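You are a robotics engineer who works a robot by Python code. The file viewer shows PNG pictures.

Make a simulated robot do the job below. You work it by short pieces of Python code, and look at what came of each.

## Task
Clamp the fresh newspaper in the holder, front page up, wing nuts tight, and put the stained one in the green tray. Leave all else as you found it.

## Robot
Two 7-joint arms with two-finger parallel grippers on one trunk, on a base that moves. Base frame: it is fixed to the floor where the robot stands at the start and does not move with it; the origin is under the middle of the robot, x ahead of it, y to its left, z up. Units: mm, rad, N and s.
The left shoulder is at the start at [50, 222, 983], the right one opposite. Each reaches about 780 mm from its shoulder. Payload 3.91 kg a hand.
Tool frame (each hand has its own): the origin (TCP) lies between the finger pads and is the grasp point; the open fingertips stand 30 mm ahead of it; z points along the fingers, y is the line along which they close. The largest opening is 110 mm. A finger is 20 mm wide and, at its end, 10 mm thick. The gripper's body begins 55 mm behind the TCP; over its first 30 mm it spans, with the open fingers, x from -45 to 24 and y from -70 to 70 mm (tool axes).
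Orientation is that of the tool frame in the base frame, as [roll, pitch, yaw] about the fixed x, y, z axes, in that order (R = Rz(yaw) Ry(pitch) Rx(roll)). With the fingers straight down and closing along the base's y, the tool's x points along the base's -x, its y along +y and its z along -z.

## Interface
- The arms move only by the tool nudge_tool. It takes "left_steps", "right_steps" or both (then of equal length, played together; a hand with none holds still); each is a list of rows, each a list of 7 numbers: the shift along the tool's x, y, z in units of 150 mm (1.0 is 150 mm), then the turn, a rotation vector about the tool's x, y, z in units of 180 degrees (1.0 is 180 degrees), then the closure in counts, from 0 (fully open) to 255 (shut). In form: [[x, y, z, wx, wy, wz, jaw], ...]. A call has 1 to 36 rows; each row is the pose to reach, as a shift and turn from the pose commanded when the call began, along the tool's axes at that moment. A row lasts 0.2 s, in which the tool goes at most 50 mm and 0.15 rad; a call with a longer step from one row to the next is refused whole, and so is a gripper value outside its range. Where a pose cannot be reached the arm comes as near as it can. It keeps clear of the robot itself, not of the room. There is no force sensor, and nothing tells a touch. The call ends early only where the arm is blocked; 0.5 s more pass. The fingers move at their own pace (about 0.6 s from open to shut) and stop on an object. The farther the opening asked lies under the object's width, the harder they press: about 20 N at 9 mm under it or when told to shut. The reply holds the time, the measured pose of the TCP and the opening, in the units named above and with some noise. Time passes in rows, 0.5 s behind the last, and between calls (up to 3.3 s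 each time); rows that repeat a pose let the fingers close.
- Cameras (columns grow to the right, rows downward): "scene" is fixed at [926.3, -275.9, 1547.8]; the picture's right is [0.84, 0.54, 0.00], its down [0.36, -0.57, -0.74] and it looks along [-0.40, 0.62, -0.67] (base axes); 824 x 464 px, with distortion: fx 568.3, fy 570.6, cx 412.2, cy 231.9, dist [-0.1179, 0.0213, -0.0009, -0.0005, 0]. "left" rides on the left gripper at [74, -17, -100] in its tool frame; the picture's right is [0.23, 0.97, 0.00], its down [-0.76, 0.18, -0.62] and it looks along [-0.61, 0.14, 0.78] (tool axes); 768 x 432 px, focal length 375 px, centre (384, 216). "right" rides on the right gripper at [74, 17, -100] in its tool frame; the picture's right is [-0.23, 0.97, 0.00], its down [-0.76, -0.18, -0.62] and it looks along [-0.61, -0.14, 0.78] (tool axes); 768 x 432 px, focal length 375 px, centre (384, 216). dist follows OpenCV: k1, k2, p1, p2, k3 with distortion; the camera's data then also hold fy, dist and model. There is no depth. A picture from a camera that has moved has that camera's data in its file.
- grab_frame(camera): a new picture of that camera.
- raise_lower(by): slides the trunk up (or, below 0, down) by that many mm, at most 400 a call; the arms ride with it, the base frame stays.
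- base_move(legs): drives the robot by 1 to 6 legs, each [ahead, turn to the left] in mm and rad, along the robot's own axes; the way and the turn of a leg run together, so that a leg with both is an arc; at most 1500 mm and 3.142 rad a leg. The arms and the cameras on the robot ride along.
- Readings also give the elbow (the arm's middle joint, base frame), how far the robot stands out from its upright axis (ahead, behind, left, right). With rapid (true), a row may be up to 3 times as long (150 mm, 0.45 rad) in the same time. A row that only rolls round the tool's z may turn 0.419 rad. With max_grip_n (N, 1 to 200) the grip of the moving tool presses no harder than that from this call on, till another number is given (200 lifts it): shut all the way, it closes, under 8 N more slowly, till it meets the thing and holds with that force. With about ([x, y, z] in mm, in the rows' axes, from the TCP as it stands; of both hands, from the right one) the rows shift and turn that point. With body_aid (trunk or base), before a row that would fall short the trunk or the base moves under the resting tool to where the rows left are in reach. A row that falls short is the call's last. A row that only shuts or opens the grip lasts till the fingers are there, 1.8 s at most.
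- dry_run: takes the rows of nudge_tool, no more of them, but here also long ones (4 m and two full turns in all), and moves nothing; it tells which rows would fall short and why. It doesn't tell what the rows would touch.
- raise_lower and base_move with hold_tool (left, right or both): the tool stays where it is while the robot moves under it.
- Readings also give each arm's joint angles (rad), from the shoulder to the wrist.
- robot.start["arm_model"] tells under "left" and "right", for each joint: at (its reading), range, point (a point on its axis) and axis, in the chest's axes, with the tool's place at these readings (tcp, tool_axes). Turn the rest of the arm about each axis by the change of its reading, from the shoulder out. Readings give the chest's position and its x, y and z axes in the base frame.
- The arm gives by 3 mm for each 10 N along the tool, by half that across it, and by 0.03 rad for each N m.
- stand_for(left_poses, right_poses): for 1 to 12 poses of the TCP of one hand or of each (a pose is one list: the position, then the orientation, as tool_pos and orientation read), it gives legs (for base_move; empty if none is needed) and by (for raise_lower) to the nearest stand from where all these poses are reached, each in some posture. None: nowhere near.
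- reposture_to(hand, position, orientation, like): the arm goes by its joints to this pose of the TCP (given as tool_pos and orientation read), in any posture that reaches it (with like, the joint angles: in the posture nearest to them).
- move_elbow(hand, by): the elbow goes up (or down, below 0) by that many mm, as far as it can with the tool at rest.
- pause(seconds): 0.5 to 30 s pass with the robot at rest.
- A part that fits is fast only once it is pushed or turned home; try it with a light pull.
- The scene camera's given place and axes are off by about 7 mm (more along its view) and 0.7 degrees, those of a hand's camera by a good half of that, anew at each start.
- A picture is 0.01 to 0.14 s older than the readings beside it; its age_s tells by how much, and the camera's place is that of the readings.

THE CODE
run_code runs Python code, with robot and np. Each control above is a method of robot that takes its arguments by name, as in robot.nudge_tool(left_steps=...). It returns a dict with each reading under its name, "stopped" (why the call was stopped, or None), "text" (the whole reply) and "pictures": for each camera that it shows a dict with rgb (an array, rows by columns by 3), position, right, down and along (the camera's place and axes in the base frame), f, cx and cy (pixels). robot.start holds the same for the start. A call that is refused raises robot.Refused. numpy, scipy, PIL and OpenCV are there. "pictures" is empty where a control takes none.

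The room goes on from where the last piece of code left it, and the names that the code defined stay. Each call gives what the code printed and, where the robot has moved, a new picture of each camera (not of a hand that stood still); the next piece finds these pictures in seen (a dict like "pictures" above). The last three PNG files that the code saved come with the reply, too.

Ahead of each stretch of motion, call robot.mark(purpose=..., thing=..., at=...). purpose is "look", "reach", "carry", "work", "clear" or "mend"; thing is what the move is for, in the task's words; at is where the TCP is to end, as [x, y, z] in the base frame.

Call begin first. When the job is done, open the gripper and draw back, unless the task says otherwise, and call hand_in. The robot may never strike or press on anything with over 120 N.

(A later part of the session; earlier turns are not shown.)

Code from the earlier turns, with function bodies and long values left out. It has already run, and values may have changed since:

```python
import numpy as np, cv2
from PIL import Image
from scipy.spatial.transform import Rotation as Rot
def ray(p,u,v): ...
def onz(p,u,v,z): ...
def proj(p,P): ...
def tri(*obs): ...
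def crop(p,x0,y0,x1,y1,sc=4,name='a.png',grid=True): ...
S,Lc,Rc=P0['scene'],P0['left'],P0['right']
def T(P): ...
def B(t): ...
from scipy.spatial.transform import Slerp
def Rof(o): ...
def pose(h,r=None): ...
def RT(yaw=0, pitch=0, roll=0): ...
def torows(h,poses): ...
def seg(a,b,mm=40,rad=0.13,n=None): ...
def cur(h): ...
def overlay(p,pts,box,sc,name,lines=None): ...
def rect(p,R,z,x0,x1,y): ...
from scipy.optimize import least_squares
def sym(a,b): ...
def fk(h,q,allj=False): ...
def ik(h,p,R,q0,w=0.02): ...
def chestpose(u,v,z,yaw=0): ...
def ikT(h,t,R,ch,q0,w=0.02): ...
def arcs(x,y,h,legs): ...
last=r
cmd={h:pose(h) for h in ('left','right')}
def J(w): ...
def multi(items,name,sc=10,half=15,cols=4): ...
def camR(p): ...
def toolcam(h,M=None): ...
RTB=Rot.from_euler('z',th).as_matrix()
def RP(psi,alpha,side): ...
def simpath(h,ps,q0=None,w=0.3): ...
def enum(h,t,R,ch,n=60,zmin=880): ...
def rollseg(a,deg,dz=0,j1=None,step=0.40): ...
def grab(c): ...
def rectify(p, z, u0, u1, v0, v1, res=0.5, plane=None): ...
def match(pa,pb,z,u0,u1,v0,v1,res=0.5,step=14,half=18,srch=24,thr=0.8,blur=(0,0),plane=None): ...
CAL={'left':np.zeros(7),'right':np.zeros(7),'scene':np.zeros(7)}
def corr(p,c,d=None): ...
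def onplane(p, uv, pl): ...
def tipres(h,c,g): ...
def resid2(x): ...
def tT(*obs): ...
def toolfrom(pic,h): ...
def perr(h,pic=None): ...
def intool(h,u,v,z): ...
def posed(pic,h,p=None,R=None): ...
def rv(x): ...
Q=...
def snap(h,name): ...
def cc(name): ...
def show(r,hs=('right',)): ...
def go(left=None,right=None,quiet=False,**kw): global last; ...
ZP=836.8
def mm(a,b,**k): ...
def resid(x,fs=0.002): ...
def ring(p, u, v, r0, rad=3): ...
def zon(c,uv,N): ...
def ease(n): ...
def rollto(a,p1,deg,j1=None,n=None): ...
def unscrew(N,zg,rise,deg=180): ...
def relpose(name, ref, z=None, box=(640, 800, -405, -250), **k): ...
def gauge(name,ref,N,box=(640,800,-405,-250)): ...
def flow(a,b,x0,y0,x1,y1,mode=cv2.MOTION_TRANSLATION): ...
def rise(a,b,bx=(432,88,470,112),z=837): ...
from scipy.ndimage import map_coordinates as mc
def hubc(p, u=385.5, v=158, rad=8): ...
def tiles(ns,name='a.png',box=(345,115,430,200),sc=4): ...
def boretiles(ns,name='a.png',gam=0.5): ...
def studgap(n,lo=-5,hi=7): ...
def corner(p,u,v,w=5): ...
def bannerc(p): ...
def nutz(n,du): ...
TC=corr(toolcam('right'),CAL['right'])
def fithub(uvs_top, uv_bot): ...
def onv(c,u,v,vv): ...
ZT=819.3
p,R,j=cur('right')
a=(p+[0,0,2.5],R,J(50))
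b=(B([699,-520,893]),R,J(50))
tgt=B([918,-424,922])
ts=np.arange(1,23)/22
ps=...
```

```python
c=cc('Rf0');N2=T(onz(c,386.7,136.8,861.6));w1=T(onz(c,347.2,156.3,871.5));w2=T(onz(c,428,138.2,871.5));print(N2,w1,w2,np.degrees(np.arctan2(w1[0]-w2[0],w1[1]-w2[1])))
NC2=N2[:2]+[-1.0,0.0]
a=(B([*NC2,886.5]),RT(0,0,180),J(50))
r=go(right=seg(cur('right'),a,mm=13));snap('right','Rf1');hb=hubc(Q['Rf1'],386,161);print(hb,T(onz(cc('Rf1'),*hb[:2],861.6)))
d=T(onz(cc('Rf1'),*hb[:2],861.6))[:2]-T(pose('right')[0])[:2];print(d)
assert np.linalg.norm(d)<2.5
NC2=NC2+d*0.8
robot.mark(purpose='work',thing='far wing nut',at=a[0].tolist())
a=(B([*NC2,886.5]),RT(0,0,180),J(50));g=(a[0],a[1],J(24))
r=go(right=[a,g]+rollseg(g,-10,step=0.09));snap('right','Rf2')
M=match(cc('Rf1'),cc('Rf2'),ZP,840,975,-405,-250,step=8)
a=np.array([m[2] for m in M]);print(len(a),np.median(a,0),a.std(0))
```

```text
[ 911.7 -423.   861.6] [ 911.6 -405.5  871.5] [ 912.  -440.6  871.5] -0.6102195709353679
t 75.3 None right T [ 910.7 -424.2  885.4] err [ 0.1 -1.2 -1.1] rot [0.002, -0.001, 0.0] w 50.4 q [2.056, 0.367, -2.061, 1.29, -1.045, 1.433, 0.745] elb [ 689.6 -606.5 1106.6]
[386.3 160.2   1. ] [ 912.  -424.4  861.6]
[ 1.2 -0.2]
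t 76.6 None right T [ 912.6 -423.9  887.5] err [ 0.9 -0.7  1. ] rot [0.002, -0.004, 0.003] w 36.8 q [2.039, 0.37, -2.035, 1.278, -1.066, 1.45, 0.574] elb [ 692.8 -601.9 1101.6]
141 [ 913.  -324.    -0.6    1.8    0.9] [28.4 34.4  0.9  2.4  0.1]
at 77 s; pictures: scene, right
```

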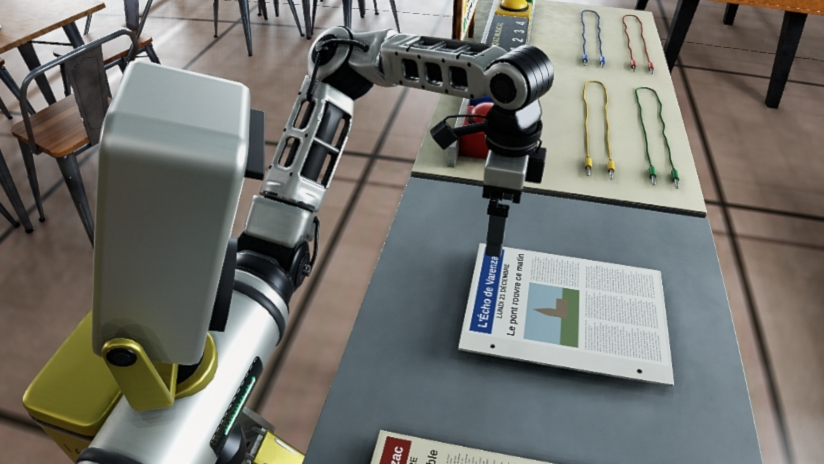

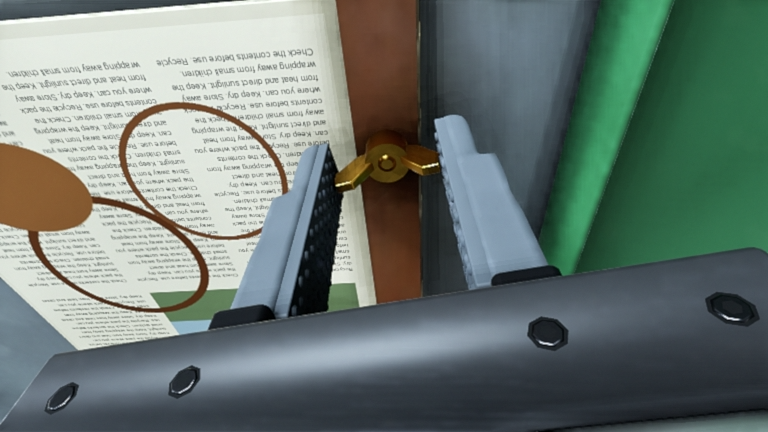

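```python
p,R,j=cur('right')
r=go(right=rollto(cur('right'),p+[0,0,0.6],-170));k=1;sq2=['Rn2_1'];snap('right',sq2[-1]);e0,c=studgap(sq2[-1])
while k<7:
    Pn=T(onz(cc(sq2[-1]),*c[:2],861.6+0.625*k));print('  nut',Pn)
    assert np.linalg.norm(Pn[:2]-N2[:2])<8
    r=unscrew(Pn[:2]+[-0.7,0.5],886.5+0.625*k,1.2);k+=1;sq2.append('Rn2_%d'%k);snap('right',sq2[-1])
    e,c=studgap(sq2[-1],e0-3,e0+1.5)
    if abs(e0-e-0.95)>1.0 or abs(r['right_gripper_width']-36.6)>1: break
    e0=e
print(k);boretiles(sq2[-4:],gam=0.45);Image.fromarray(Q[sq2[-1]]['rgb']).save('b.png')
```

```text
t 78.7 None right T [ 913.  -422.2  887.3] err [1.4 0.9 0.2] rot [0.003, 0.001, -0.001] w 36.8 q [1.873, 0.417, -1.754, 1.281, -1.292, 1.595, -2.327] elb [ 701.4 -619.  1064.4]
Rn2_1 hub [386.13, 162.53, 0.99] stud lower edge 6.7 contrast 1.75
  nut [ 913.4 -422.5  862.2]
t 84.1 None right T [ 912.6 -421.2  887.3] err [-0.1  0.7 -1. ] rot [-0.002, -0.002, -0.005] w 36.8 q [1.885, 0.414, -1.761, 1.272, -1.281, 1.595, -2.337] elb [ 699.3 -618.8 1063.4]
Rn2_2 hub [386.13, 163.06, 0.99] stud lower edge 6.0 contrast 2.55
  nut [ 912.9 -421.3  862.9]
t 89.3 None right T [ 913.1 -420.4  889. ] err [0.9 0.4 0. ] rot [0.001, -0.001, -0.001] w 36.8 q [1.862, 0.415, -1.733, 1.279, -1.307, 1.607, -2.321] elb [ 702.5 -619.4 1061.9]
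Rn2_3 hub [384.38, 157.17, 1.01] stud lower edge 4.8 contrast 1.07
  nut [ 911.5 -420.8  863.5]
t 94.9 None right T [ 911.3 -420.6  889.6] err [ 0.5 -0.4  0. ] rot [-0.003, 0.002, -0.004] w 36.8 q [1.869, 0.417, -1.731, 1.279, -1.297, 1.613, -2.323] elb [ 697.3 -620.1 1063.3]
Rn2_4 hub [385.74, 159.88, 1.0] stud lower edge 4.0 contrast 1.17
  nut [ 910.8 -420.7  864.1]
t 100.1 None right T [ 909.4 -418.5  889.7] err [-0.7  1.7 -0.5] rot [-0.001, -0.002, -0.003] w 36.8 q [1.878, 0.415, -1.74, 1.288, -1.292, 1.607, -2.314] elb [ 703.2 -620.8 1065.2]
Rn2_5 hub [384.85, 155.64, 1.01] stud lower edge 3.2 contrast 0.89
  nut [ 907.  -418.4  864.7]
t 105.6 None right T [ 906.4 -418.6  891.1] err [ 0.1 -0.6  0.3] rot [-0.003, -0.003, -0.001] w 36.8 q [1.881, 0.426, -1.737, 1.311, -1.288, 1.606, -2.302] elb [ 697.9 -620.9 1063.8]
Rn2_6 hub [385.05, 156.91, 1.0] stud lower edge 1.7 contrast 0.52
  nut [ 904.9 -418.6  865.4]
Traceback (most recent call last):
  File "code42", line 6, in <module>
    assert np.linalg.norm(Pn[:2]-N2[:2])<8
           ^^^^^^^^^^^^^^^^^^^^^^^^^^^^^^^
AssertionError
at 106 s; pictures: scene, right
```

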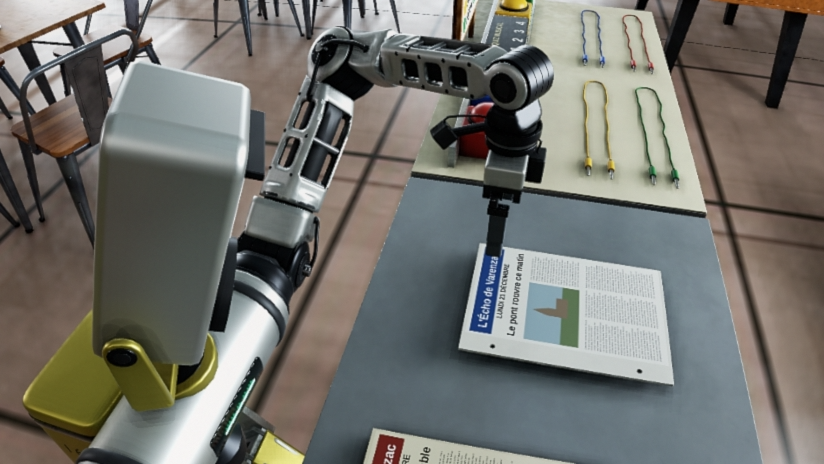

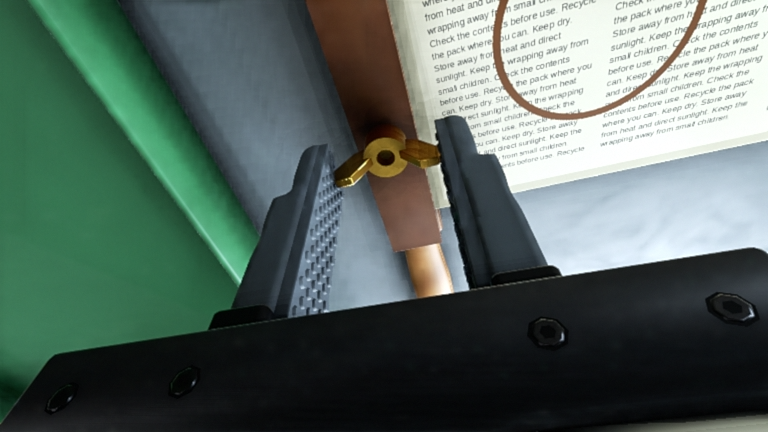

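```python
NC2=np.array([905.0,-418.8])
for i in range(2):
    r=unscrew(NC2,886.5+0.625*k,1.2 if i==0 else 2.5);k+=1;sq2.append('Rn2_%d'%k);snap('right',sq2[-1]);studgap(sq2[-1],-3,3)
p,R,j=cur('right')
r=go(right=seg(cur('right'),(p+[0,0,5],R,j),n=2));snap('right','Rn2_p')
boretiles(sq2[-3:]+['Rn2_p'],gam=0.45)
print('paper flow',flow(Q[sq2[-1]],Q['Rn2_p'],490,60,560,125),'nut',hubc(Q[sq2[-1]]),hubc(Q['Rn2_p']))
```

```text
t 110.9 None right T [ 906.3 -418.7  890.7] err [ 1.3  0.1 -0.8] rot [-0.001, -0.002, 0.001] w 36.8 q [1.88, 0.424, -1.738, 1.312, -1.292, 1.607, -2.297] elb [ 700.9 -619.8 1064.3]
Rn2_7 hub [386.66, 164.1, 0.99] stud lower edge 1.2 contrast 0.5
t 116.3 None right T [ 906.3 -418.6  893.9] err [1.3 0.2 0.5] rot [0.003, -0.004, 0.0] w 36.8 q [1.883, 0.426, -1.735, 1.312, -1.292, 1.613, -2.3] elb [ 701.2 -618.5 1065.7]
Rn2_8 hub [384.86, 156.94, 1.0] stud lower edge 2.6 contrast 0.1
t 117.2 None right T [ 906.2 -417.4  899.3] err [1.2 1.4 0.9] rot [0.003, -0.003, 0.003] w 36.8 q [1.892, 0.421, -1.73, 1.307, -1.285, 1.623, -2.293] elb [ 700.4 -619.6 1064.5]
paper flow [-7.72, -3.45, 0.98] nut [384.9 156.9   1. ] [384.7 157.    1. ]
at 117 s; pictures: scene, right, a.png
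```

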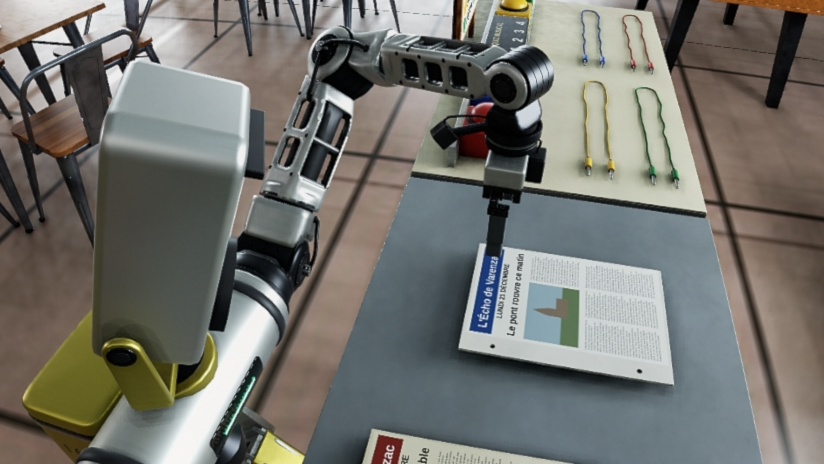

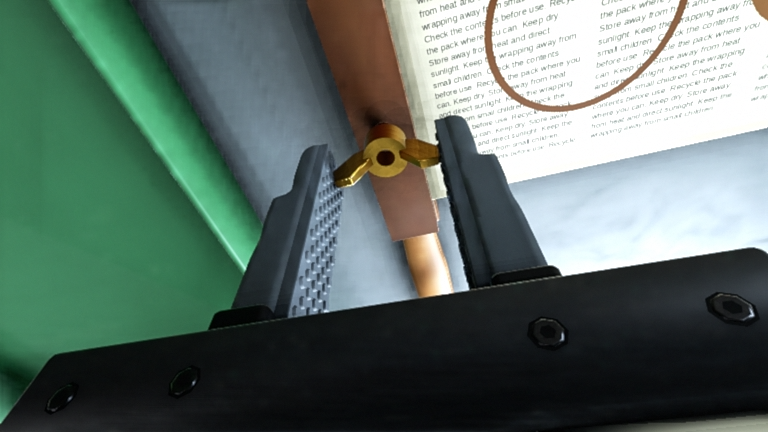

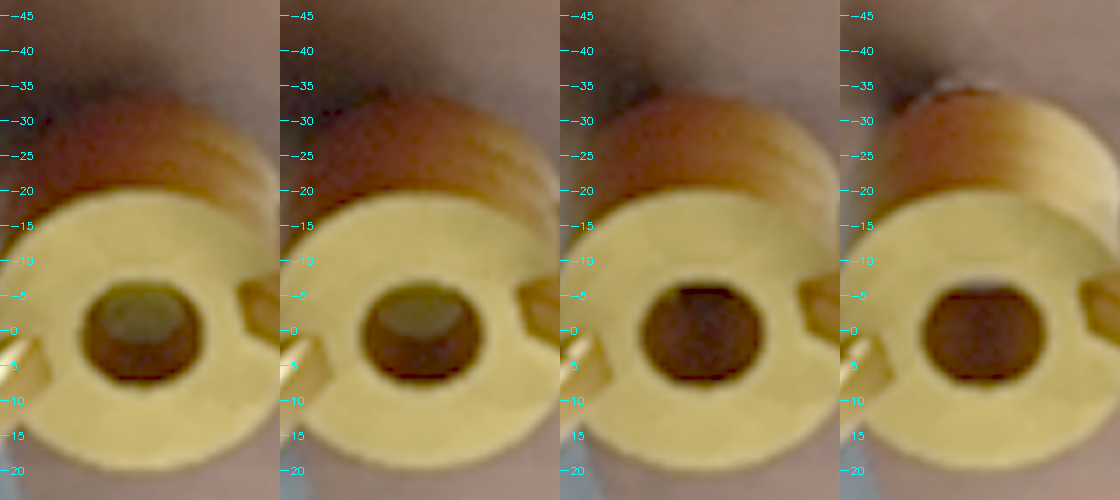

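```python
p,R,j=cur('right')
robot.mark(purpose='carry',thing='far wing nut',at=B([699,-590,854]).tolist())
a=(p+[0,0,8],R,j);b=(p+B([-4,-12,22]),R,j)
r=go(right=[a,b]);snap('right','Rs5')
crop(Q['Rs5'],340,70,480,200,8,'a.png')
print(hubc(Q['Rs5']))
```

```text
t 118.1 None right T [ 899.6 -430.5  920.4] err [-1.4  0.3  0. ] rot [0.003, -0.003, 0.003] w 36.8 q [1.927, 0.454, -1.712, 1.319, -1.267, 1.667, -2.307] elb [ 692.8 -626.8 1078.2]
[384.3 157.5   1. ]
at 118 s; pictures: scene, right, a.png
```

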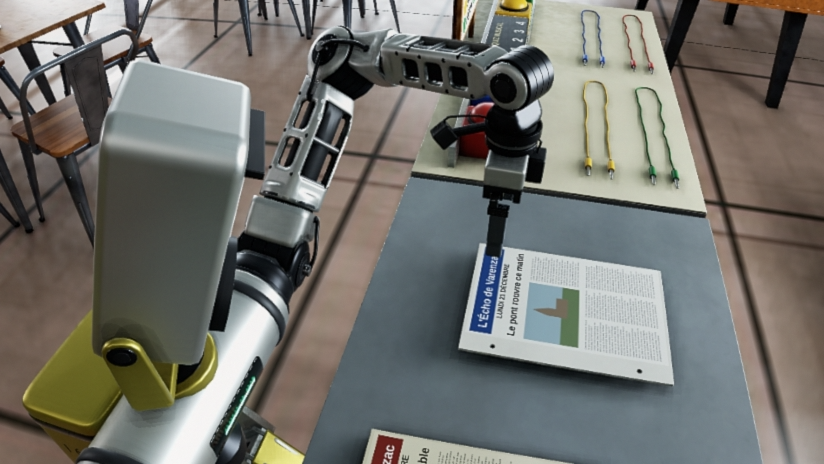

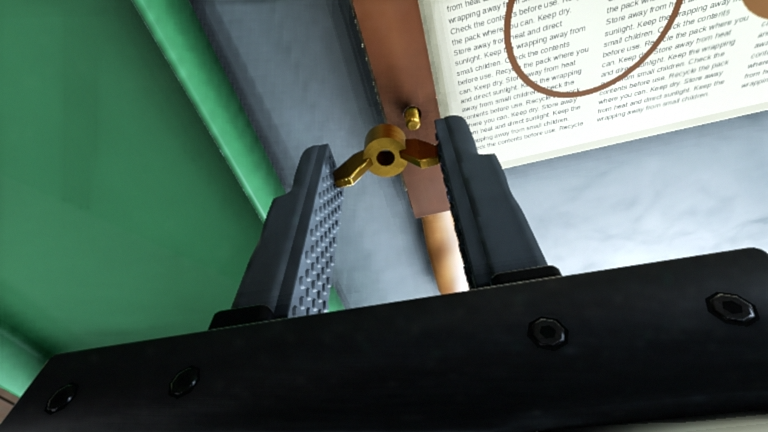

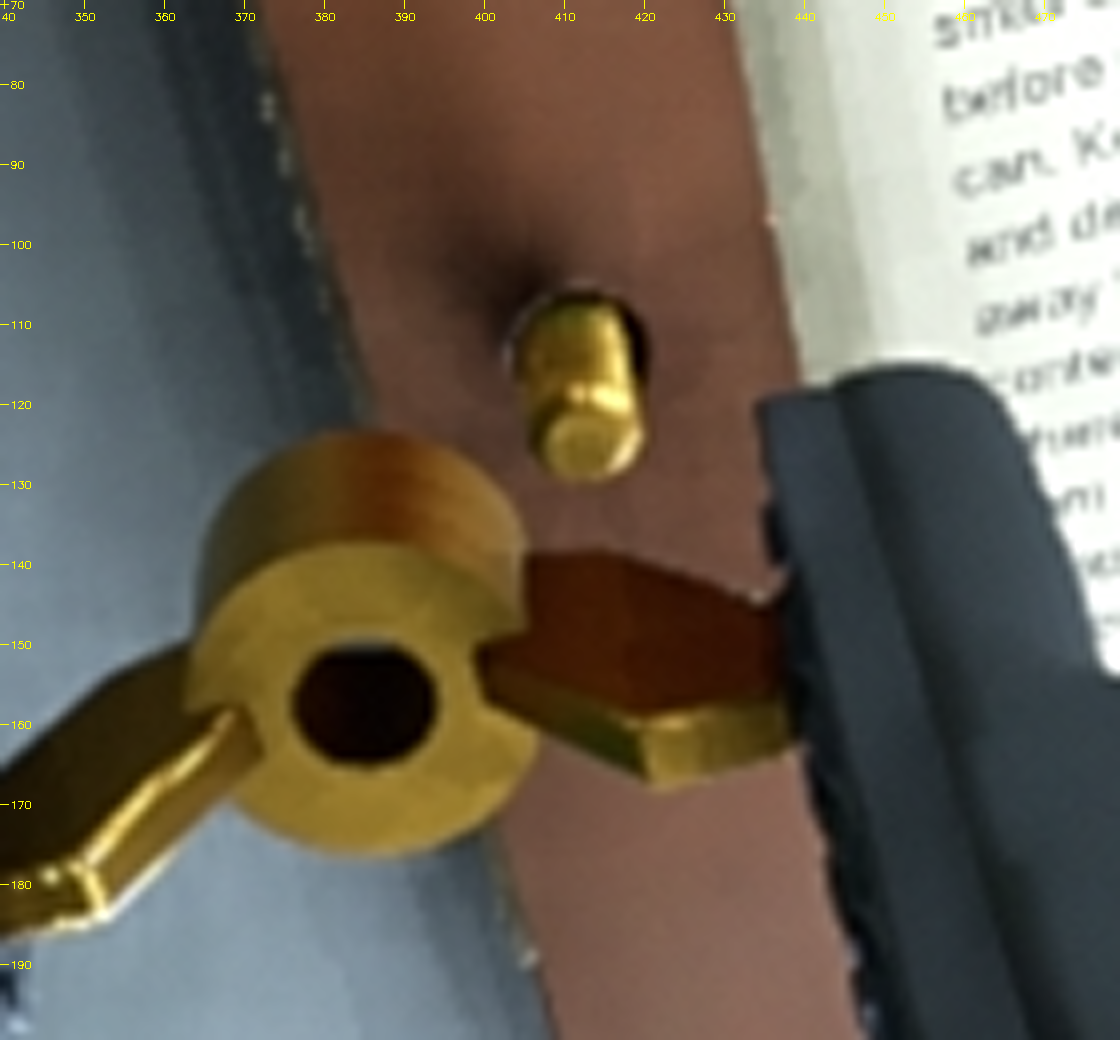

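```python
def spline(pts,mm=40,rad=0.13,nmin=1):
    # smooth path through (p,R,jaw) way points, rounded at the corners, eased at both ends
    from scipy.interpolate import PchipInterpolator
    P=np.array([a[0] for a in pts]);Rs=Rot.from_matrix([a[1] for a in pts]);Js=np.array([a[2] for a in pts],float)
    d=np.r_[0,np.cumsum(np.maximum(np.linalg.norm(np.diff(P,axis=0),axis=1)/mm,(Rs[:-1].inv()*Rs[1:]).magnitude()/rad))+1e-6*np.arange(1,len(P))]
    PT=PchipInterpolator(d,P@RTB);sl=Slerp(d,Rs)
    n=max(nmin,int(np.ceil(d[-1]))+1)
    while True:
        ts=np.clip((ease(n) if n>2 else np.arange(1,n+1)/n)*d[-1],0,d[-1])
        out=[(RTB@PT(t),sl(t).as_matrix(),float(np.interp(t,d,Js))) for t in ts]
        al=[pts[0]]+out
        if all(np.linalg.norm(a[0]-b[0])<48 and Rot.from_matrix(a[1].T@b[1]).magnitude()<0.147 for a,b in zip(al[:-1],al[1:])): return out
        n+=1
S2far=T(onz(cc('Rs5'),411.7,124.7,862.4));print('far stud',S2far)
p,R,j=cur('right')
ps=spline([cur('right'),(B([760,-545,920]),R,j),(B([702,-587,895]),R,j),(B([699,-590,864]),R,j)])
ps+=seg(ps[-1],(B([699,-590,853.3]),R,j),mm=6)
r=go(right=ps);snap('right','Rs6');print(hubc(Q['Rs6']))
crop(Q['Rs6'],320,90,460,210,6,'a.png')
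```

```text
far stud [ 903.7 -420.1  862.4]
t 120.6 None right T [ 698.5 -589.9  855.5] err [-0.5  0.1  2.2] rot [0.001, -0.005, 0.003] w 36.8 q [1.934, 1.37, -1.717, 2.278, -1.384, 1.681, -2.253] elb [ 501.8 -796.8 1008.6]
[385.1 157.2   1. ]
at 121 s; pictures: scene, right, a.png
```

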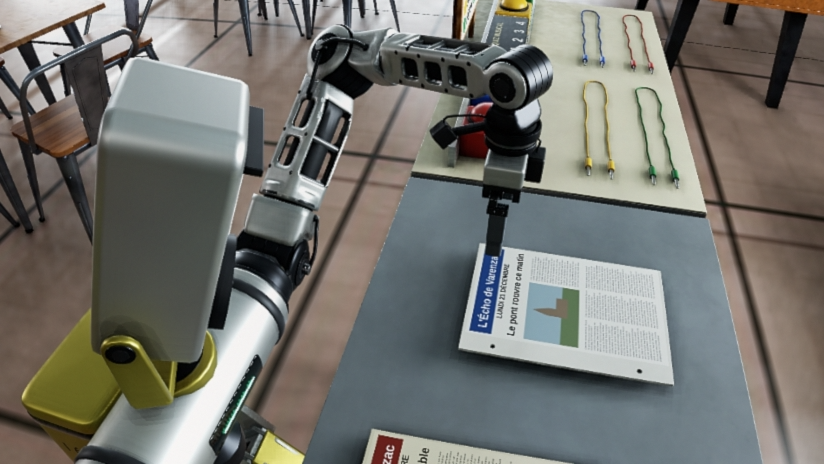

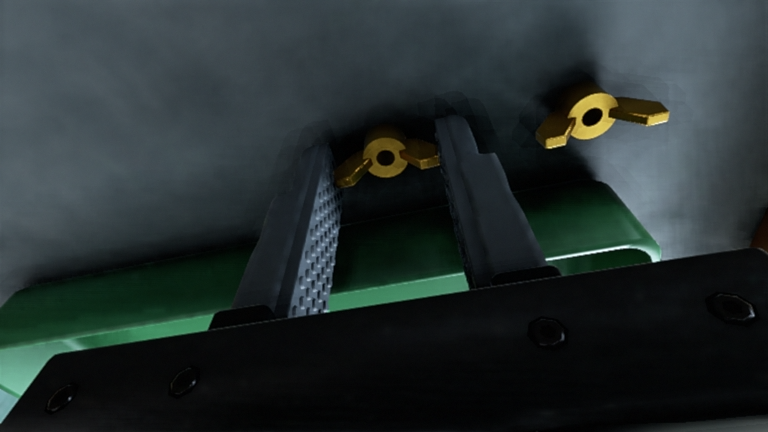

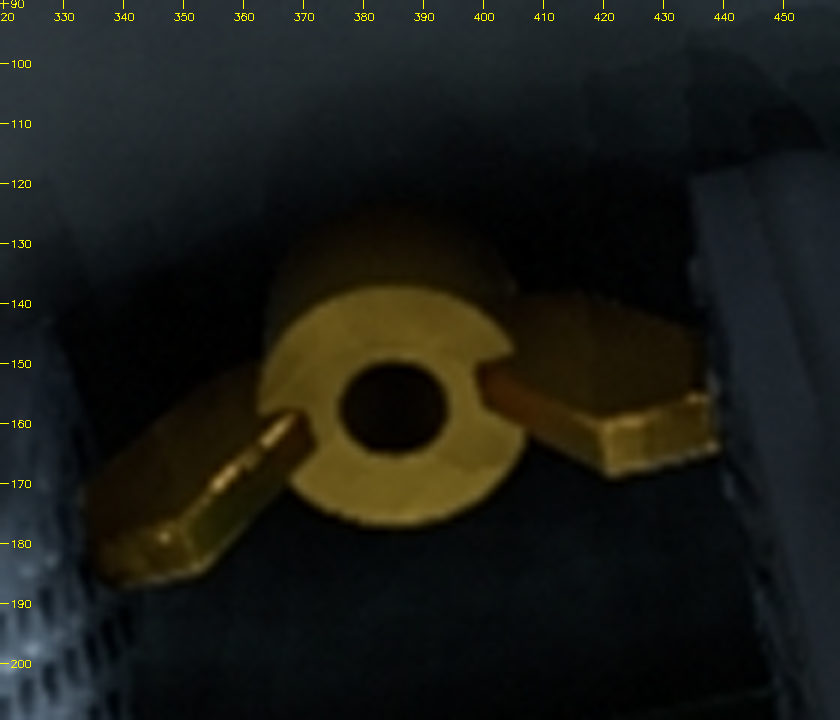

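```python
p,R,j=cur('right')
a=(p+[0,0,1.5],R,J(50));b=(B([699,-590,885]),R,J(50))
robot.mark(purpose='clear',thing='far wing nut',at=b[0].tolist())
r=go(right=[(a[0],R,j),a]+seg(a,b,mm=18));snap('right','Rs7')
robot.mark(purpose='reach',thing='top slat of the holder',at=B([794,-421,871]).tolist())
r=go(right=spline([cur('right'),(B([699,-560,910]),R,J(50)),(B([705,-470,922]),R,J(50)),(B([712,-440,922]),R,J(50))]));snap('right','Rs8')
crop(Q['Rs7'],320,60,640,180,4,'b.png');crop(Q['Rs8'],370,10,510,130,8,'a.png')
```

```text
t 122.1 None right T [ 701.8 -589.7  886.3] err [2.8 0.3 1.3] rot [0.003, 0.003, 0.003] w 50.8 q [2.063, 1.337, -1.742, 2.232, -1.29, 1.747, -2.255] elb [ 509.4 -797.2 1020.5]
t 123.7 None right T [ 713.2 -440.   921.5] err [ 1.2  0.  -0.5] rot [0.005, 0.003, 0.003] w 50.8 q [2.075, 0.801, -1.644, 2.147, -1.115, 1.628, -1.819] elb [ 623.8 -713.7 1089.8]
at 124 s; pictures: scene, right, b.png, a.png
```

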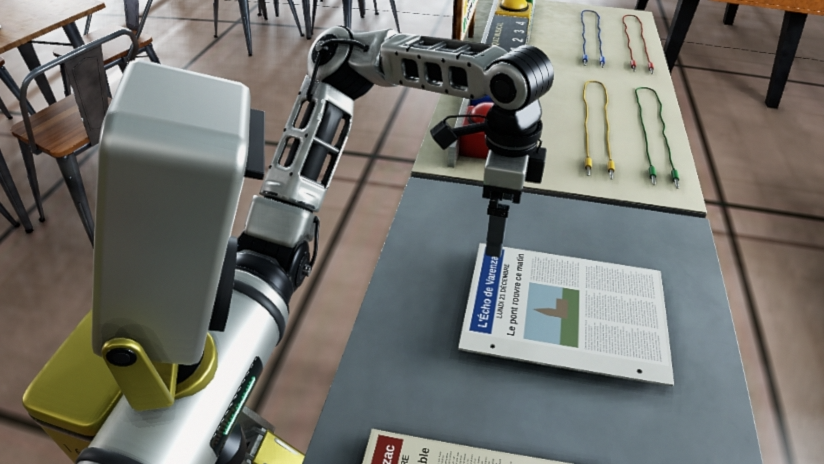

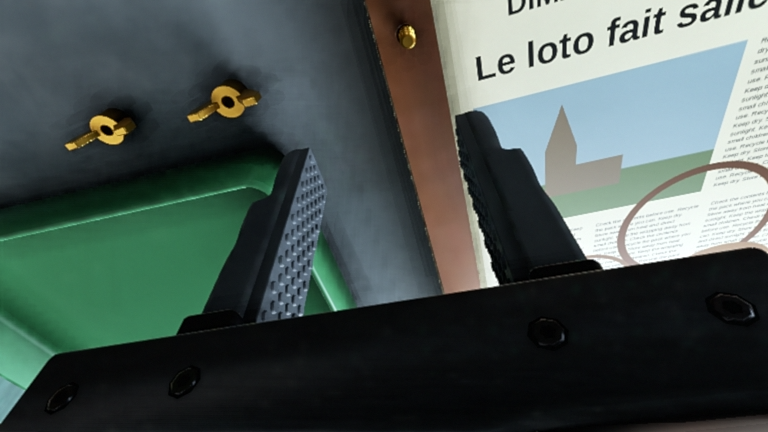

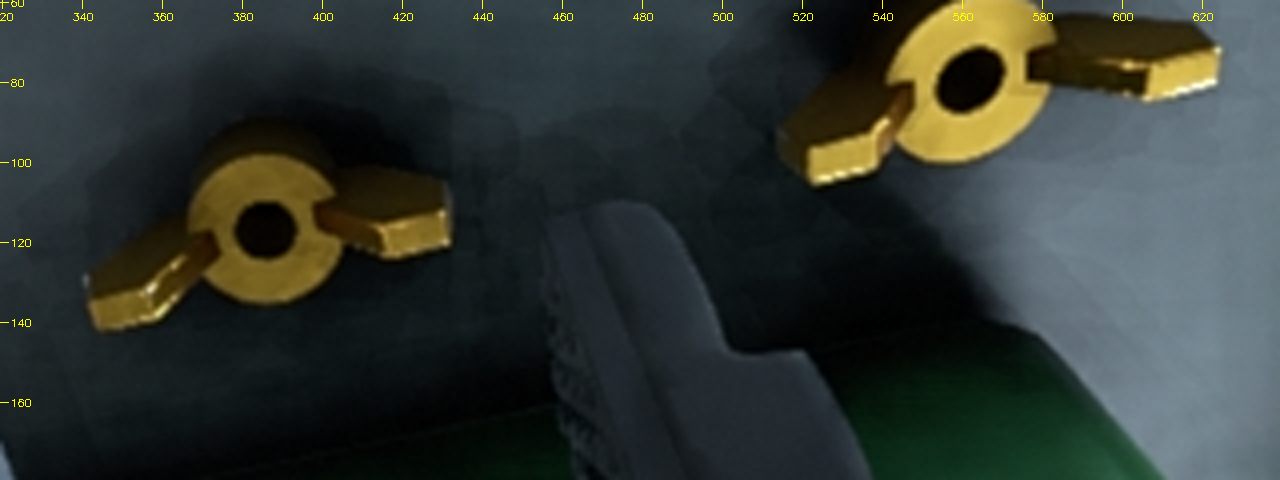

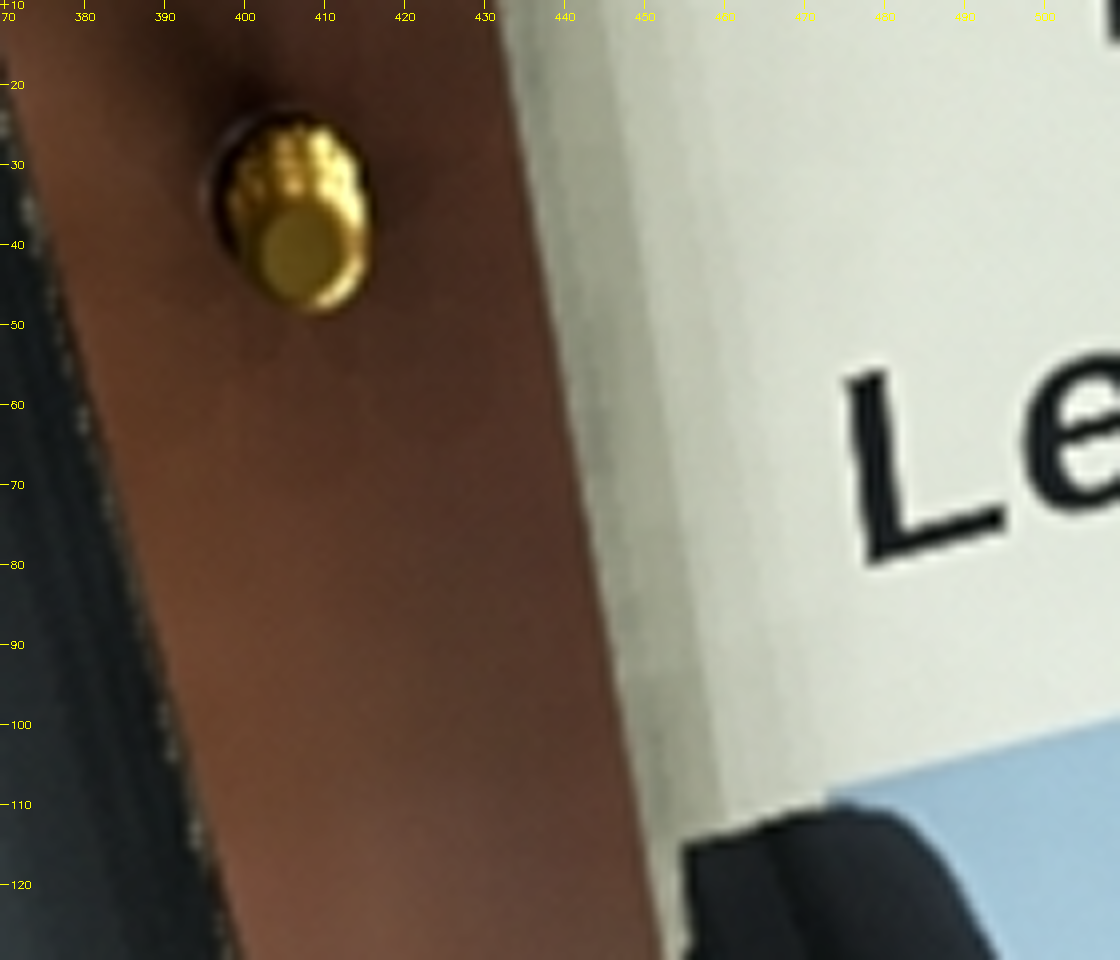

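```python
c=cc('Rs8');S1near=T(onz(c,407,40.8,862.4));H1=T(onz(c,404.7,33.8,851.6));H2=T(onz(cc('Rs5'),411.5,113.7,851.6))
print('studs',S1near,S2far,'holes',H1,H2,np.linalg.norm(H2-H1))
print('slat edges',[T(onz(c,*q,851.6)) for q in [(375.5,30),(434.5,30),(398,120),(451,120)]])
print('nut2',T(onz(cc('Rs7'),385.8,116.5,ZT+10)),'nut1',T(onz(cc('Rs7'),562,79,ZT+10)),T(onz(c,228,101.5,ZT+10)),T(onz(c,107,130,ZT+10)))
# left camera: calibrate on its fingertips, the paper heights and the table edge
def lres(x):
    c=np.r_[x[:6],0]
    return np.r_[tipres('left',c,[9.9,.7,29.4]),x[:6]/[3,3,6,.005,.005,.005]]
ol=least_squares(lres,np.zeros(6));print(np.round(ol.x,4).tolist(),ol.fun);CAL['left']=np.r_[ol.x,0]
c=cc('L2')
for z in (836,840,844):
    P=[T(onz(c,*q,z)) for q in [(292.5,39.5),(281.5,246.5),(590.5,34.5),(456,299),(268.5,275)]];print(z,P,np.linalg.norm(P[0]-P[1]))
print('stained free edge',[T(onz(c,*q,837.5)) for q in [(71.5,0),(111.5,150)]])
print('stained corner now',T(onz(S,381,430,837.5)),T(onz(S,372,429,837.5)))
print('table edge',[T(onz(cc('L0'),*q,ZT)) for q in [(0,184),(240,159),(600,119)]],[T(onz(cc('R4'),*q,ZT)) for q in [(370,275),(760,211)]])
```

```text
studs [ 683.8 -425.3  862.4] [ 903.7 -420.1  862.4] holes [ 683.8 -425.7  851.6] [ 903.6 -419.5  851.6] 219.89518348308079
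slat edges [array([ 679.8, -436.6,  851.6]), array([ 685.1, -413.9,  851.6]), array([ 718.8, -435.8,  851.6]), array([ 724.4, -412.2,  851.6])]
nut2 [ 698.9 -589.2  829.3] nut1 [ 699.6 -518.3  829.3] [ 699.5 -518.8  829.3] [ 699.1 -589.   829.3]
[-0.7288, -0.2786, 8.886, -0.0008, 0.0004, -0.0044] [ 0.1 -1.3 -0.4  0.9  0.2  0.  -0.   0.4 -0.2 -0.1  1.5 -0.2  0.1 -0.9]
836 [array([774.2, -39.6, 836. ]), array([1001.4,  -39.2,  836. ]), array([722.5, 186.6, 836. ]), array([1048.8,  188. ,  836. ]), array([1053.6,  -53. ,  836. ])] 227.1869713783906
840 [array([773.1, -38.9, 840. ]), array([997.4, -38.5, 840. ]), array([722.1, 184.5, 840. ]), array([1044.2,  185.8,  840. ]), array([1048.9,  -52.2,  840. ])] 224.31025202439946
844 [array([771.9, -38.2, 844. ]), array([993.4, -37.8, 844. ]), array([721.6, 182.3, 844. ]), array([1039.6,  183.7,  844. ]), array([1044.3,  -51.3,  844. ])] 221.43353267040845
stained free edge [array([ 780.2, -200.2,  837.5]), array([ 907.1, -200.9,  837.5])]
stained corner now [ 650.3 -211.5  837.5] [ 637.9 -212.9  837.5]
table edge [array([ 547.3, -240.3,  819.3]), array([547.2,  24.3, 819.3]), array([544.5, 375. , 819.3])] [array([ 553.8, -378.7,  819.3]), array([ 553.8, -645.7,  819.3])]
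at 124 s; pictures: none, as the robot has not moved
```

```python
NUTS={'near':np.array([699.2,-518.9]),'far':np.array([699.0,-589.2])}
Hm=(H1+H2)/2;yawS=np.degrees(np.arctan2(H2[1]-H1[1],H2[0]-H1[0]));print(Hm,yawS)
Rg=RT(yawS,0)
a=(B([Hm[0]-8,Hm[1]-1,905]),Rg,J(44));b=(B([Hm[0]-0.7,Hm[1],872]),Rg,J(44))
r=go(right=spline([cur('right'),a,(B([Hm[0]-0.7,Hm[1],885]),Rg,J(44)),b],mm=25));snap('right','Rt0')
def edgeline(p,pts,nrm=(1,0),w=5,ch=None):
    # strongest edge across each of pts, along nrm
    g=p['rgb'].astype(np.float32);g=g.mean(2) if ch is None else g[...,ch];out=[]
    ts=np.arange(-w,w+.01,.1);nrm=np.array(nrm,float);tg=np.array([-nrm[1],nrm[0]])
    for q in pts:
        pr=np.mean([mc(g,[q[1]+ts*nrm[1]+k*tg[1],q[0]+ts*nrm[0]+k*tg[0]],order=3) for k in (-1,0,1)],0)
        out.append(q+ts[np.argmax(abs(np.gradient(pr)))]*nrm)
    return np.array(out)
c=cc('Rt0')
for off in (-12,12):
    Ps=[B([u,Hm[1]+off+(u-Hm[0])*np.tan(np.radians(yawS)),851.6]) for u in (752,765,780,822,835)]
    e=edgeline(Q['Rt0'],proj(c,Ps),w=4);print(off,[T(onz(c,*q,851.6))[:2].round(1).tolist() for q in e])
```

```text
[ 793.7 -422.6  851.6] 1.605860280169136
t 125.4 None right T [ 794.8 -421.4  871.2] err [ 1.8  1.1 -0.8] rot [0.004, 0.004, -0.002] w 43.3 q [1.932, 0.649, -1.751, 1.88, -1.283, 1.529, -2.004] elb [ 665.3 -679.6 1068.2]
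-12 [[752.1, -435.2], [765.1, -434.8], [780.1, -434.3], [822.2, -432.6], [835.3, -432.1]]
12 [[752.0, -411.5], [765.0, -411.1], [780.1, -410.5], [822.1, -409.2], [835.2, -408.7]]
at 125 s; pictures: scene, right
```

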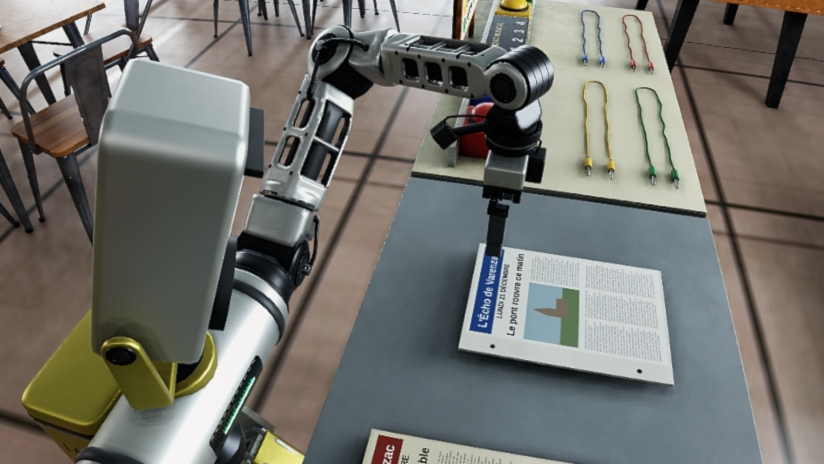

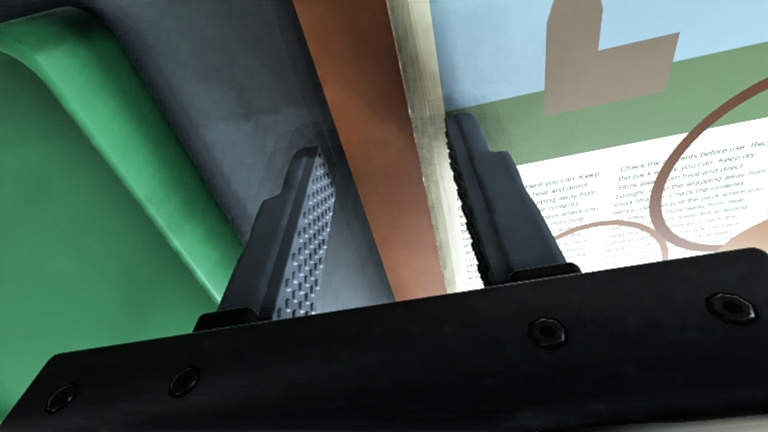

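```python
p,R,j=cur('right');g=(p+B([0,-0.5,0]),R@rv([0,0,-0.002]),J(8))
r=go(right=[(g[0],g[1],j),g]);snap('right','Rt1');GRIP=pose('right');GRIPCMD=cur('right')
assert 20<r['right_gripper_width']<27
robot.mark(purpose='carry',thing='top slat of the holder',at=(g[0]+[0,0,45]).tolist())
r=go(right=[(g[0]+[0,0,dz],g[1],g[2]) for dz in (4,10,17,24,32,45)]);snap('right','Rt2')
def slat_in_tool(name,zt=19.6):
    out=[]
    for off in (-12,12):
        Ps=[[x,off,zt] for x in (42,30,15,-28,-36,-42)]
        e=edgeline(Q[name],proj(TC,Ps),w=5);P=np.array([onz(TC,*q,zt) for q in e]);f=np.polyfit(P[:,0],P[:,1],1);out.append(f)
        print(name,off,np.round(f,4).tolist(),np.round(P[:,1]-np.polyval(f,P[:,0]),2).tolist())
    return np.mean(out,0)
print(slat_in_tool('Rt1').tolist(),slat_in_tool('Rt2').tolist())
```

```text
t 126.1 None right T [ 794.3 -422.7  872.4] err [1.4 0.4 0.4] rot [0.002, 0.004, 0.0] w 23.2 q [1.934, 0.653, -1.749, 1.88, -1.281, 1.531, -2.005] elb [ 662.7 -680.1 1067.8]
t 127.7 None right T [ 793.3 -421.4  917.6] err [0.3 1.7 0.6] rot [0.004, 0.004, 0.0] w 23.2 q [1.998, 0.641, -1.688, 1.831, -1.203, 1.623, -2.021] elb [ 659.  -674.5 1083.3]
Rt1 -12 [-0.0061, -11.5598] [-0.02, 0.01, 0.0, 0.08, -0.02, -0.05]
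Rt1 12 [0.0205, 11.0164] [-0.27, 0.0, 0.49, -0.26, -0.24, 0.28]
Rt2 -12 [-0.0062, -11.5039] [0.01, 0.01, -0.02, -0.09, 0.07, 0.01]
Rt2 12 [0.0249, 11.007] [-0.4, 0.02, 0.62, -0.2, -0.07, 0.03]
[0.007193515823023755, -0.27169941850526147] [0.00935516166867102, -0.24842867611190833]
at 128 s; pictures: scene, right
```

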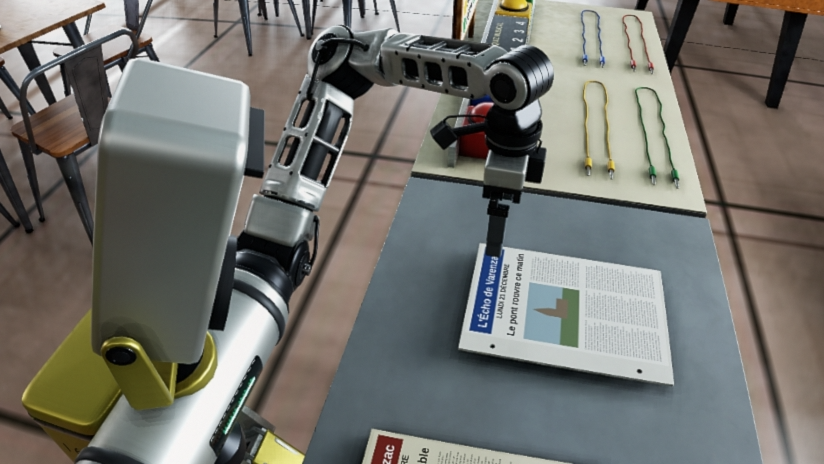

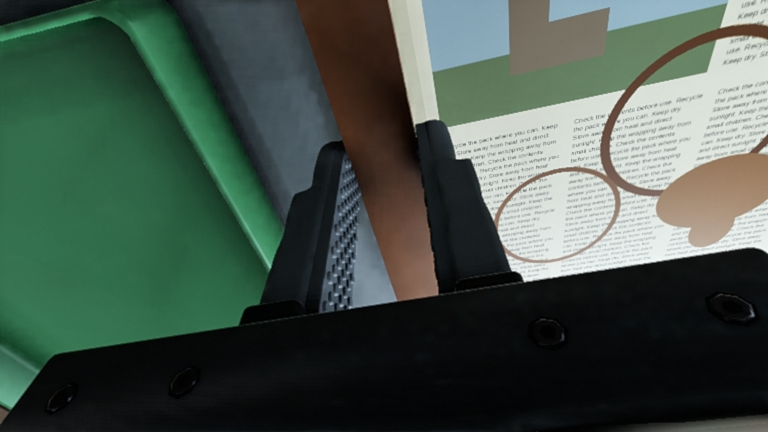

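```python
def RQ(psi,beta,side='far'):
    # fingers along heading psi, pitched down by beta, closing direction in the vertical plane
    ps_,b=np.radians(psi),np.radians(beta)
    z=np.array([np.cos(ps_)*np.cos(b),np.sin(ps_)*np.cos(b),-np.sin(b)]);y=np.array([np.cos(ps_)*np.sin(b),np.sin(ps_)*np.sin(b),np.cos(b)])
    if side=='near': y=-y
    return RTB@np.array([np.cross(y,z),y,z]).T
CH=(np.array(last['chest position']),np.array(last['chest axes']).T)
q0=[1.55,1.1,-1.7,2.1,0,0.6,0]
for nm,t,R in (('pre',(762,-150,930),RQ(-82,22)),('under',(765,-190,893),RQ(-82,12)),('grip',(765,-200,882),RP(-82,12,'far')),('lift',(765,-200,935),RP(-82,5,'far')),('mid',(860,-380,935),RP(-82,5,'far')),('tray',(900,-540,885),RP(-83.5,13,'far')),('tray rel',(900,-520,905),RQ(-83.5,45)),('freshpre',(815,240,900),RQ(-65,12)),('fresh',(825,190,885),RP(-65,10,'far')),('place',(745,-205,882),RP(-63.5,12,'far'))):
    q,ep,er,el,wr=ikT('left',t,R,CH,q0);print(nm,np.round(q,2).tolist(),round(ep,1),round(er,3),el,wr)
    if nm=='pre':qpre=q
qa=np.array(last['left_joint angles'])
for t in np.linspace(0,1,11):
    p,R,pts,_=fk('left',qa+(qpre-qa)*t,True);P=CH[1]@p+CH[0];Rw=CH[1]@R
    print(round(t,1),T(P),'z',T(Rw[:,2]).round(2).tolist(),'low',min((P+Rw@np.array(k))[2] for k in [(0,65,30),(0,-65,30),(90,-17,-100),(0,70,-55),(0,-70,-55)]).round(0),'elb',T(CH[1]@pts[3]+CH[0]))
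```

```text
pre [1.8, 1.39, -1.75, 2.19, -0.57, 0.71, 0.51] 0.0 0.0 [527.7 222.6 996.3] [ 737.6   24.5 1001.1]
under [1.62, 1.28, -1.81, 2.2, -0.24, 0.48, 0.04] 0.0 0.0 [557.7 212.8 982.9] [739.2  -5.9 932.5]
grip [1.58, 1.25, -1.81, 2.2, -0.22, 0.43, -0.04] 0.0 0.0 [567.  208.8 978.9] [738.7 -15.9 921.1]
lift [1.57, 1.28, -1.69, 2.22, -0.07, 0.46, -0.06] 0.0 0.0 [559.6 212.  980.8] [738.7 -12.5 951.4]
mid [1.56, 0.56, -1.65, 1.74, -0.03, 0.22, -0.03] 0.0 0.0 [714.1  68.9 977.4] [ 833.7 -192.5  951.4]
tray [1.57, -0.05, -1.79, 1.07, -0.05, 0.31, 0.06] 0.0 0.0 [ 742.5 -106.8  979.3] [ 878.5 -356.   927.5]
tray rel [1.99, -0.26, -2.16, 0.89, -0.25, 0.71, 0.77] 0.1 0.0 [ 708.8 -162.8 1087.4] [ 884.8 -386.4 1039.3]
freshpre [1.54, 1.43, -1.73, 0.79, -0.1, 1.72, -0.18] 0.1 0.0 [516.1 225.8 977.6] [736.5 408.4 939.5]
fresh [1.49, 1.5, -1.74, 1.08, -0.03, 1.5, -0.29] 0.0 0.0 [494.2 230.2 976.4] [744.7 359.6 914.9]
place [1.51, 1.34, -1.83, 2.49, -0.15, -0.1, -0.19] 0.1 0.001 [541.5 218.5 972.8] [660.5 -38.6 917.3]
0.0 [ 753.8   29.7 1057. ] z [0.0, -0.0, -1.0] low 1027.0 elb [ 500.8  152.6 1180.6]
0.1 [ 791.1  105.8 1052.5] z [0.32, 0.12, -0.94] low 1019.0 elb [ 465.1  173.2 1162.5]
0.2 [ 817.7  174.4 1054.4] z [0.56, 0.24, -0.79] low 1022.0 elb [ 437.5  191.3 1136.4]
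0.3 [ 838.9  220.  1057.8] z [0.74, 0.32, -0.59] low 1026.0 elb [ 420.   206.4 1105.1]
0.4 [ 860.4  232.3 1061.3] z [0.88, 0.3, -0.36] low 1013.0 elb [ 413.3  218.3 1072. ]
0.5 [ 881.8  206.8 1064.1] z [0.97, 0.17, -0.15] low 991.0 elb [ 417.3  226.8 1040.6]
0.6 [ 895.9  145.7 1064.5] z [1.0, -0.07, 0.03] low 979.0 elb [ 430.7  231.9 1014. ]
0.7 [ 892.6   59.2 1057.1] z [0.91, -0.39, 0.12] low 974.0 elb [451.3 233.7 994.9]
0.8 [ 865.2  -34.2 1034.5] z [0.71, -0.7, 0.09] low 966.0 elb [476.5 232.5 985.2]
0.9 [ 817.  -111.   991.3] z [0.42, -0.9, -0.08] low 925.0 elb [503.1 228.7 985.6]
1.0 [ 762. -150.  930.] z [0.13, -0.92, -0.37] low 858.0 elb [527.7 222.6 996.3]
at 128 s; pictures: none, as the robot has not moved
```

```python
def eul(R): return Rot.from_matrix(R).as_euler('xyz').tolist()
tp=B([762,-140,935]);tR=RQ(-82,22)
qpre,ep,er,el,wr=ikT('left',T(tp),tR,CH,qpre)
robot.mark(purpose='reach',thing='stained newspaper',at=B([765,-190,893]).tolist())
r=robot.reposture_to(hand='left',position=tp.tolist(),orientation=eul(tR),like=qpre.tolist());last=r
cmd['left']=(tp,tR);print(r['text']);show(r,('left','right'));snap('left','La')
```

```text
time: 133.3
left_tool_pos: [763.6, 129.4, 933.9]
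left_orientation: [1.954, 0.002, 0.49]
left_gripper_width: 110.1
left_joint angles: [1.693, 1.414, -1.62, 2.176, -0.578, 0.759, 0.524]
left_elbow: [413.6, 387.0, 987.8]
right_tool_pos: [889.7, -124.6, 917.4]
right_orientation: [-3.138, -0.002, -2.763]
right_gripper_width: 23.2
right_joint angles: [2.007, 0.641, -1.696, 1.831, -1.197, 1.618, -2.023]
right_elbow: [849.8, -412.6, 1090.6]
trunk travel left (down, up): [-225.0, 257.0]
robot x, y, heading: [463.6, -133.1, 0.323]
stands out: [451.0, 293.0, 576.0, 445.0]
chest position: [465.9, -134.2, 982.9]
chest axes: [[0.9485, 0.3169, -0.0001], [-0.3169, 0.9485, 0.0], [0.0001, 0.0, 1.0]]
t 133.3 None left T [ 761.8 -139.6  933.9] err [-0.2  0.4 -1.1] rot [-0.001, 0.0, -0.002] w 110.1 q [1.693, 1.414, -1.62, 2.176, -0.578, 0.759, 0.524] elb [521.  222.2 987.8]
t 133.3 None right T [ 793.4 -421.4  917.4] err [0.4 1.7 0.4] rot [0.004, 0.002, 0.0] w 23.2 q [2.007, 0.641, -1.696, 1.831, -1.197, 1.618, -2.023] elb [ 657.4 -678.4 1090.6]
at 133 s; pictures: scene, left
```

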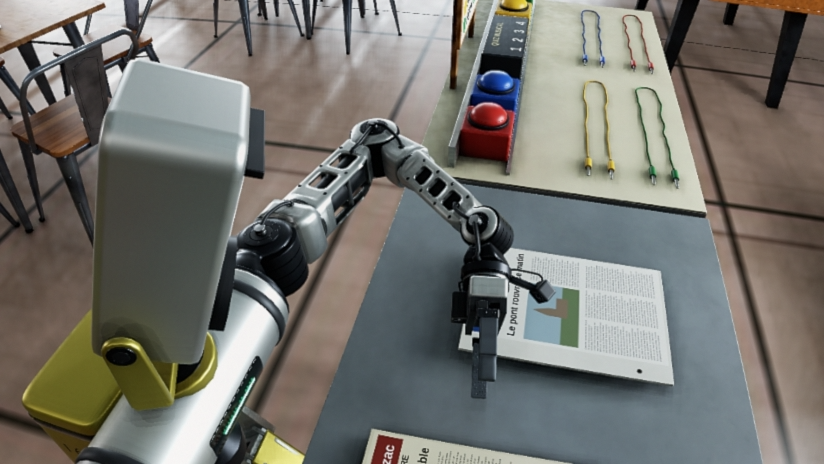

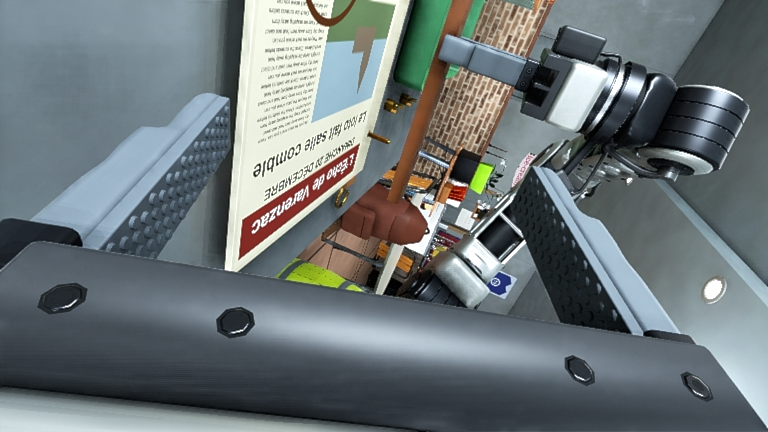

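```python
crop(Q['La'],190,80,310,280,5,'a.png');crop(Q['La'],340,80,440,180,9,'b.png')
ims=[rectify(cc(n),837.5,620,880,-450,-180,0.6) for n in ('La','Rs8','Rt2')]
Image.fromarray(np.hstack(ims)).save('c.png')
print(proj(cc('La'),[B(S1near),B([699.2,-518.9,ZT+10]),B([699,-589.2,ZT+10])]))
```

```text
[[390.7 141. ]
 [393.8 104.4]
 [408.5  97.6]]
at 133 s; pictures: a.png, b.png, c.png
```

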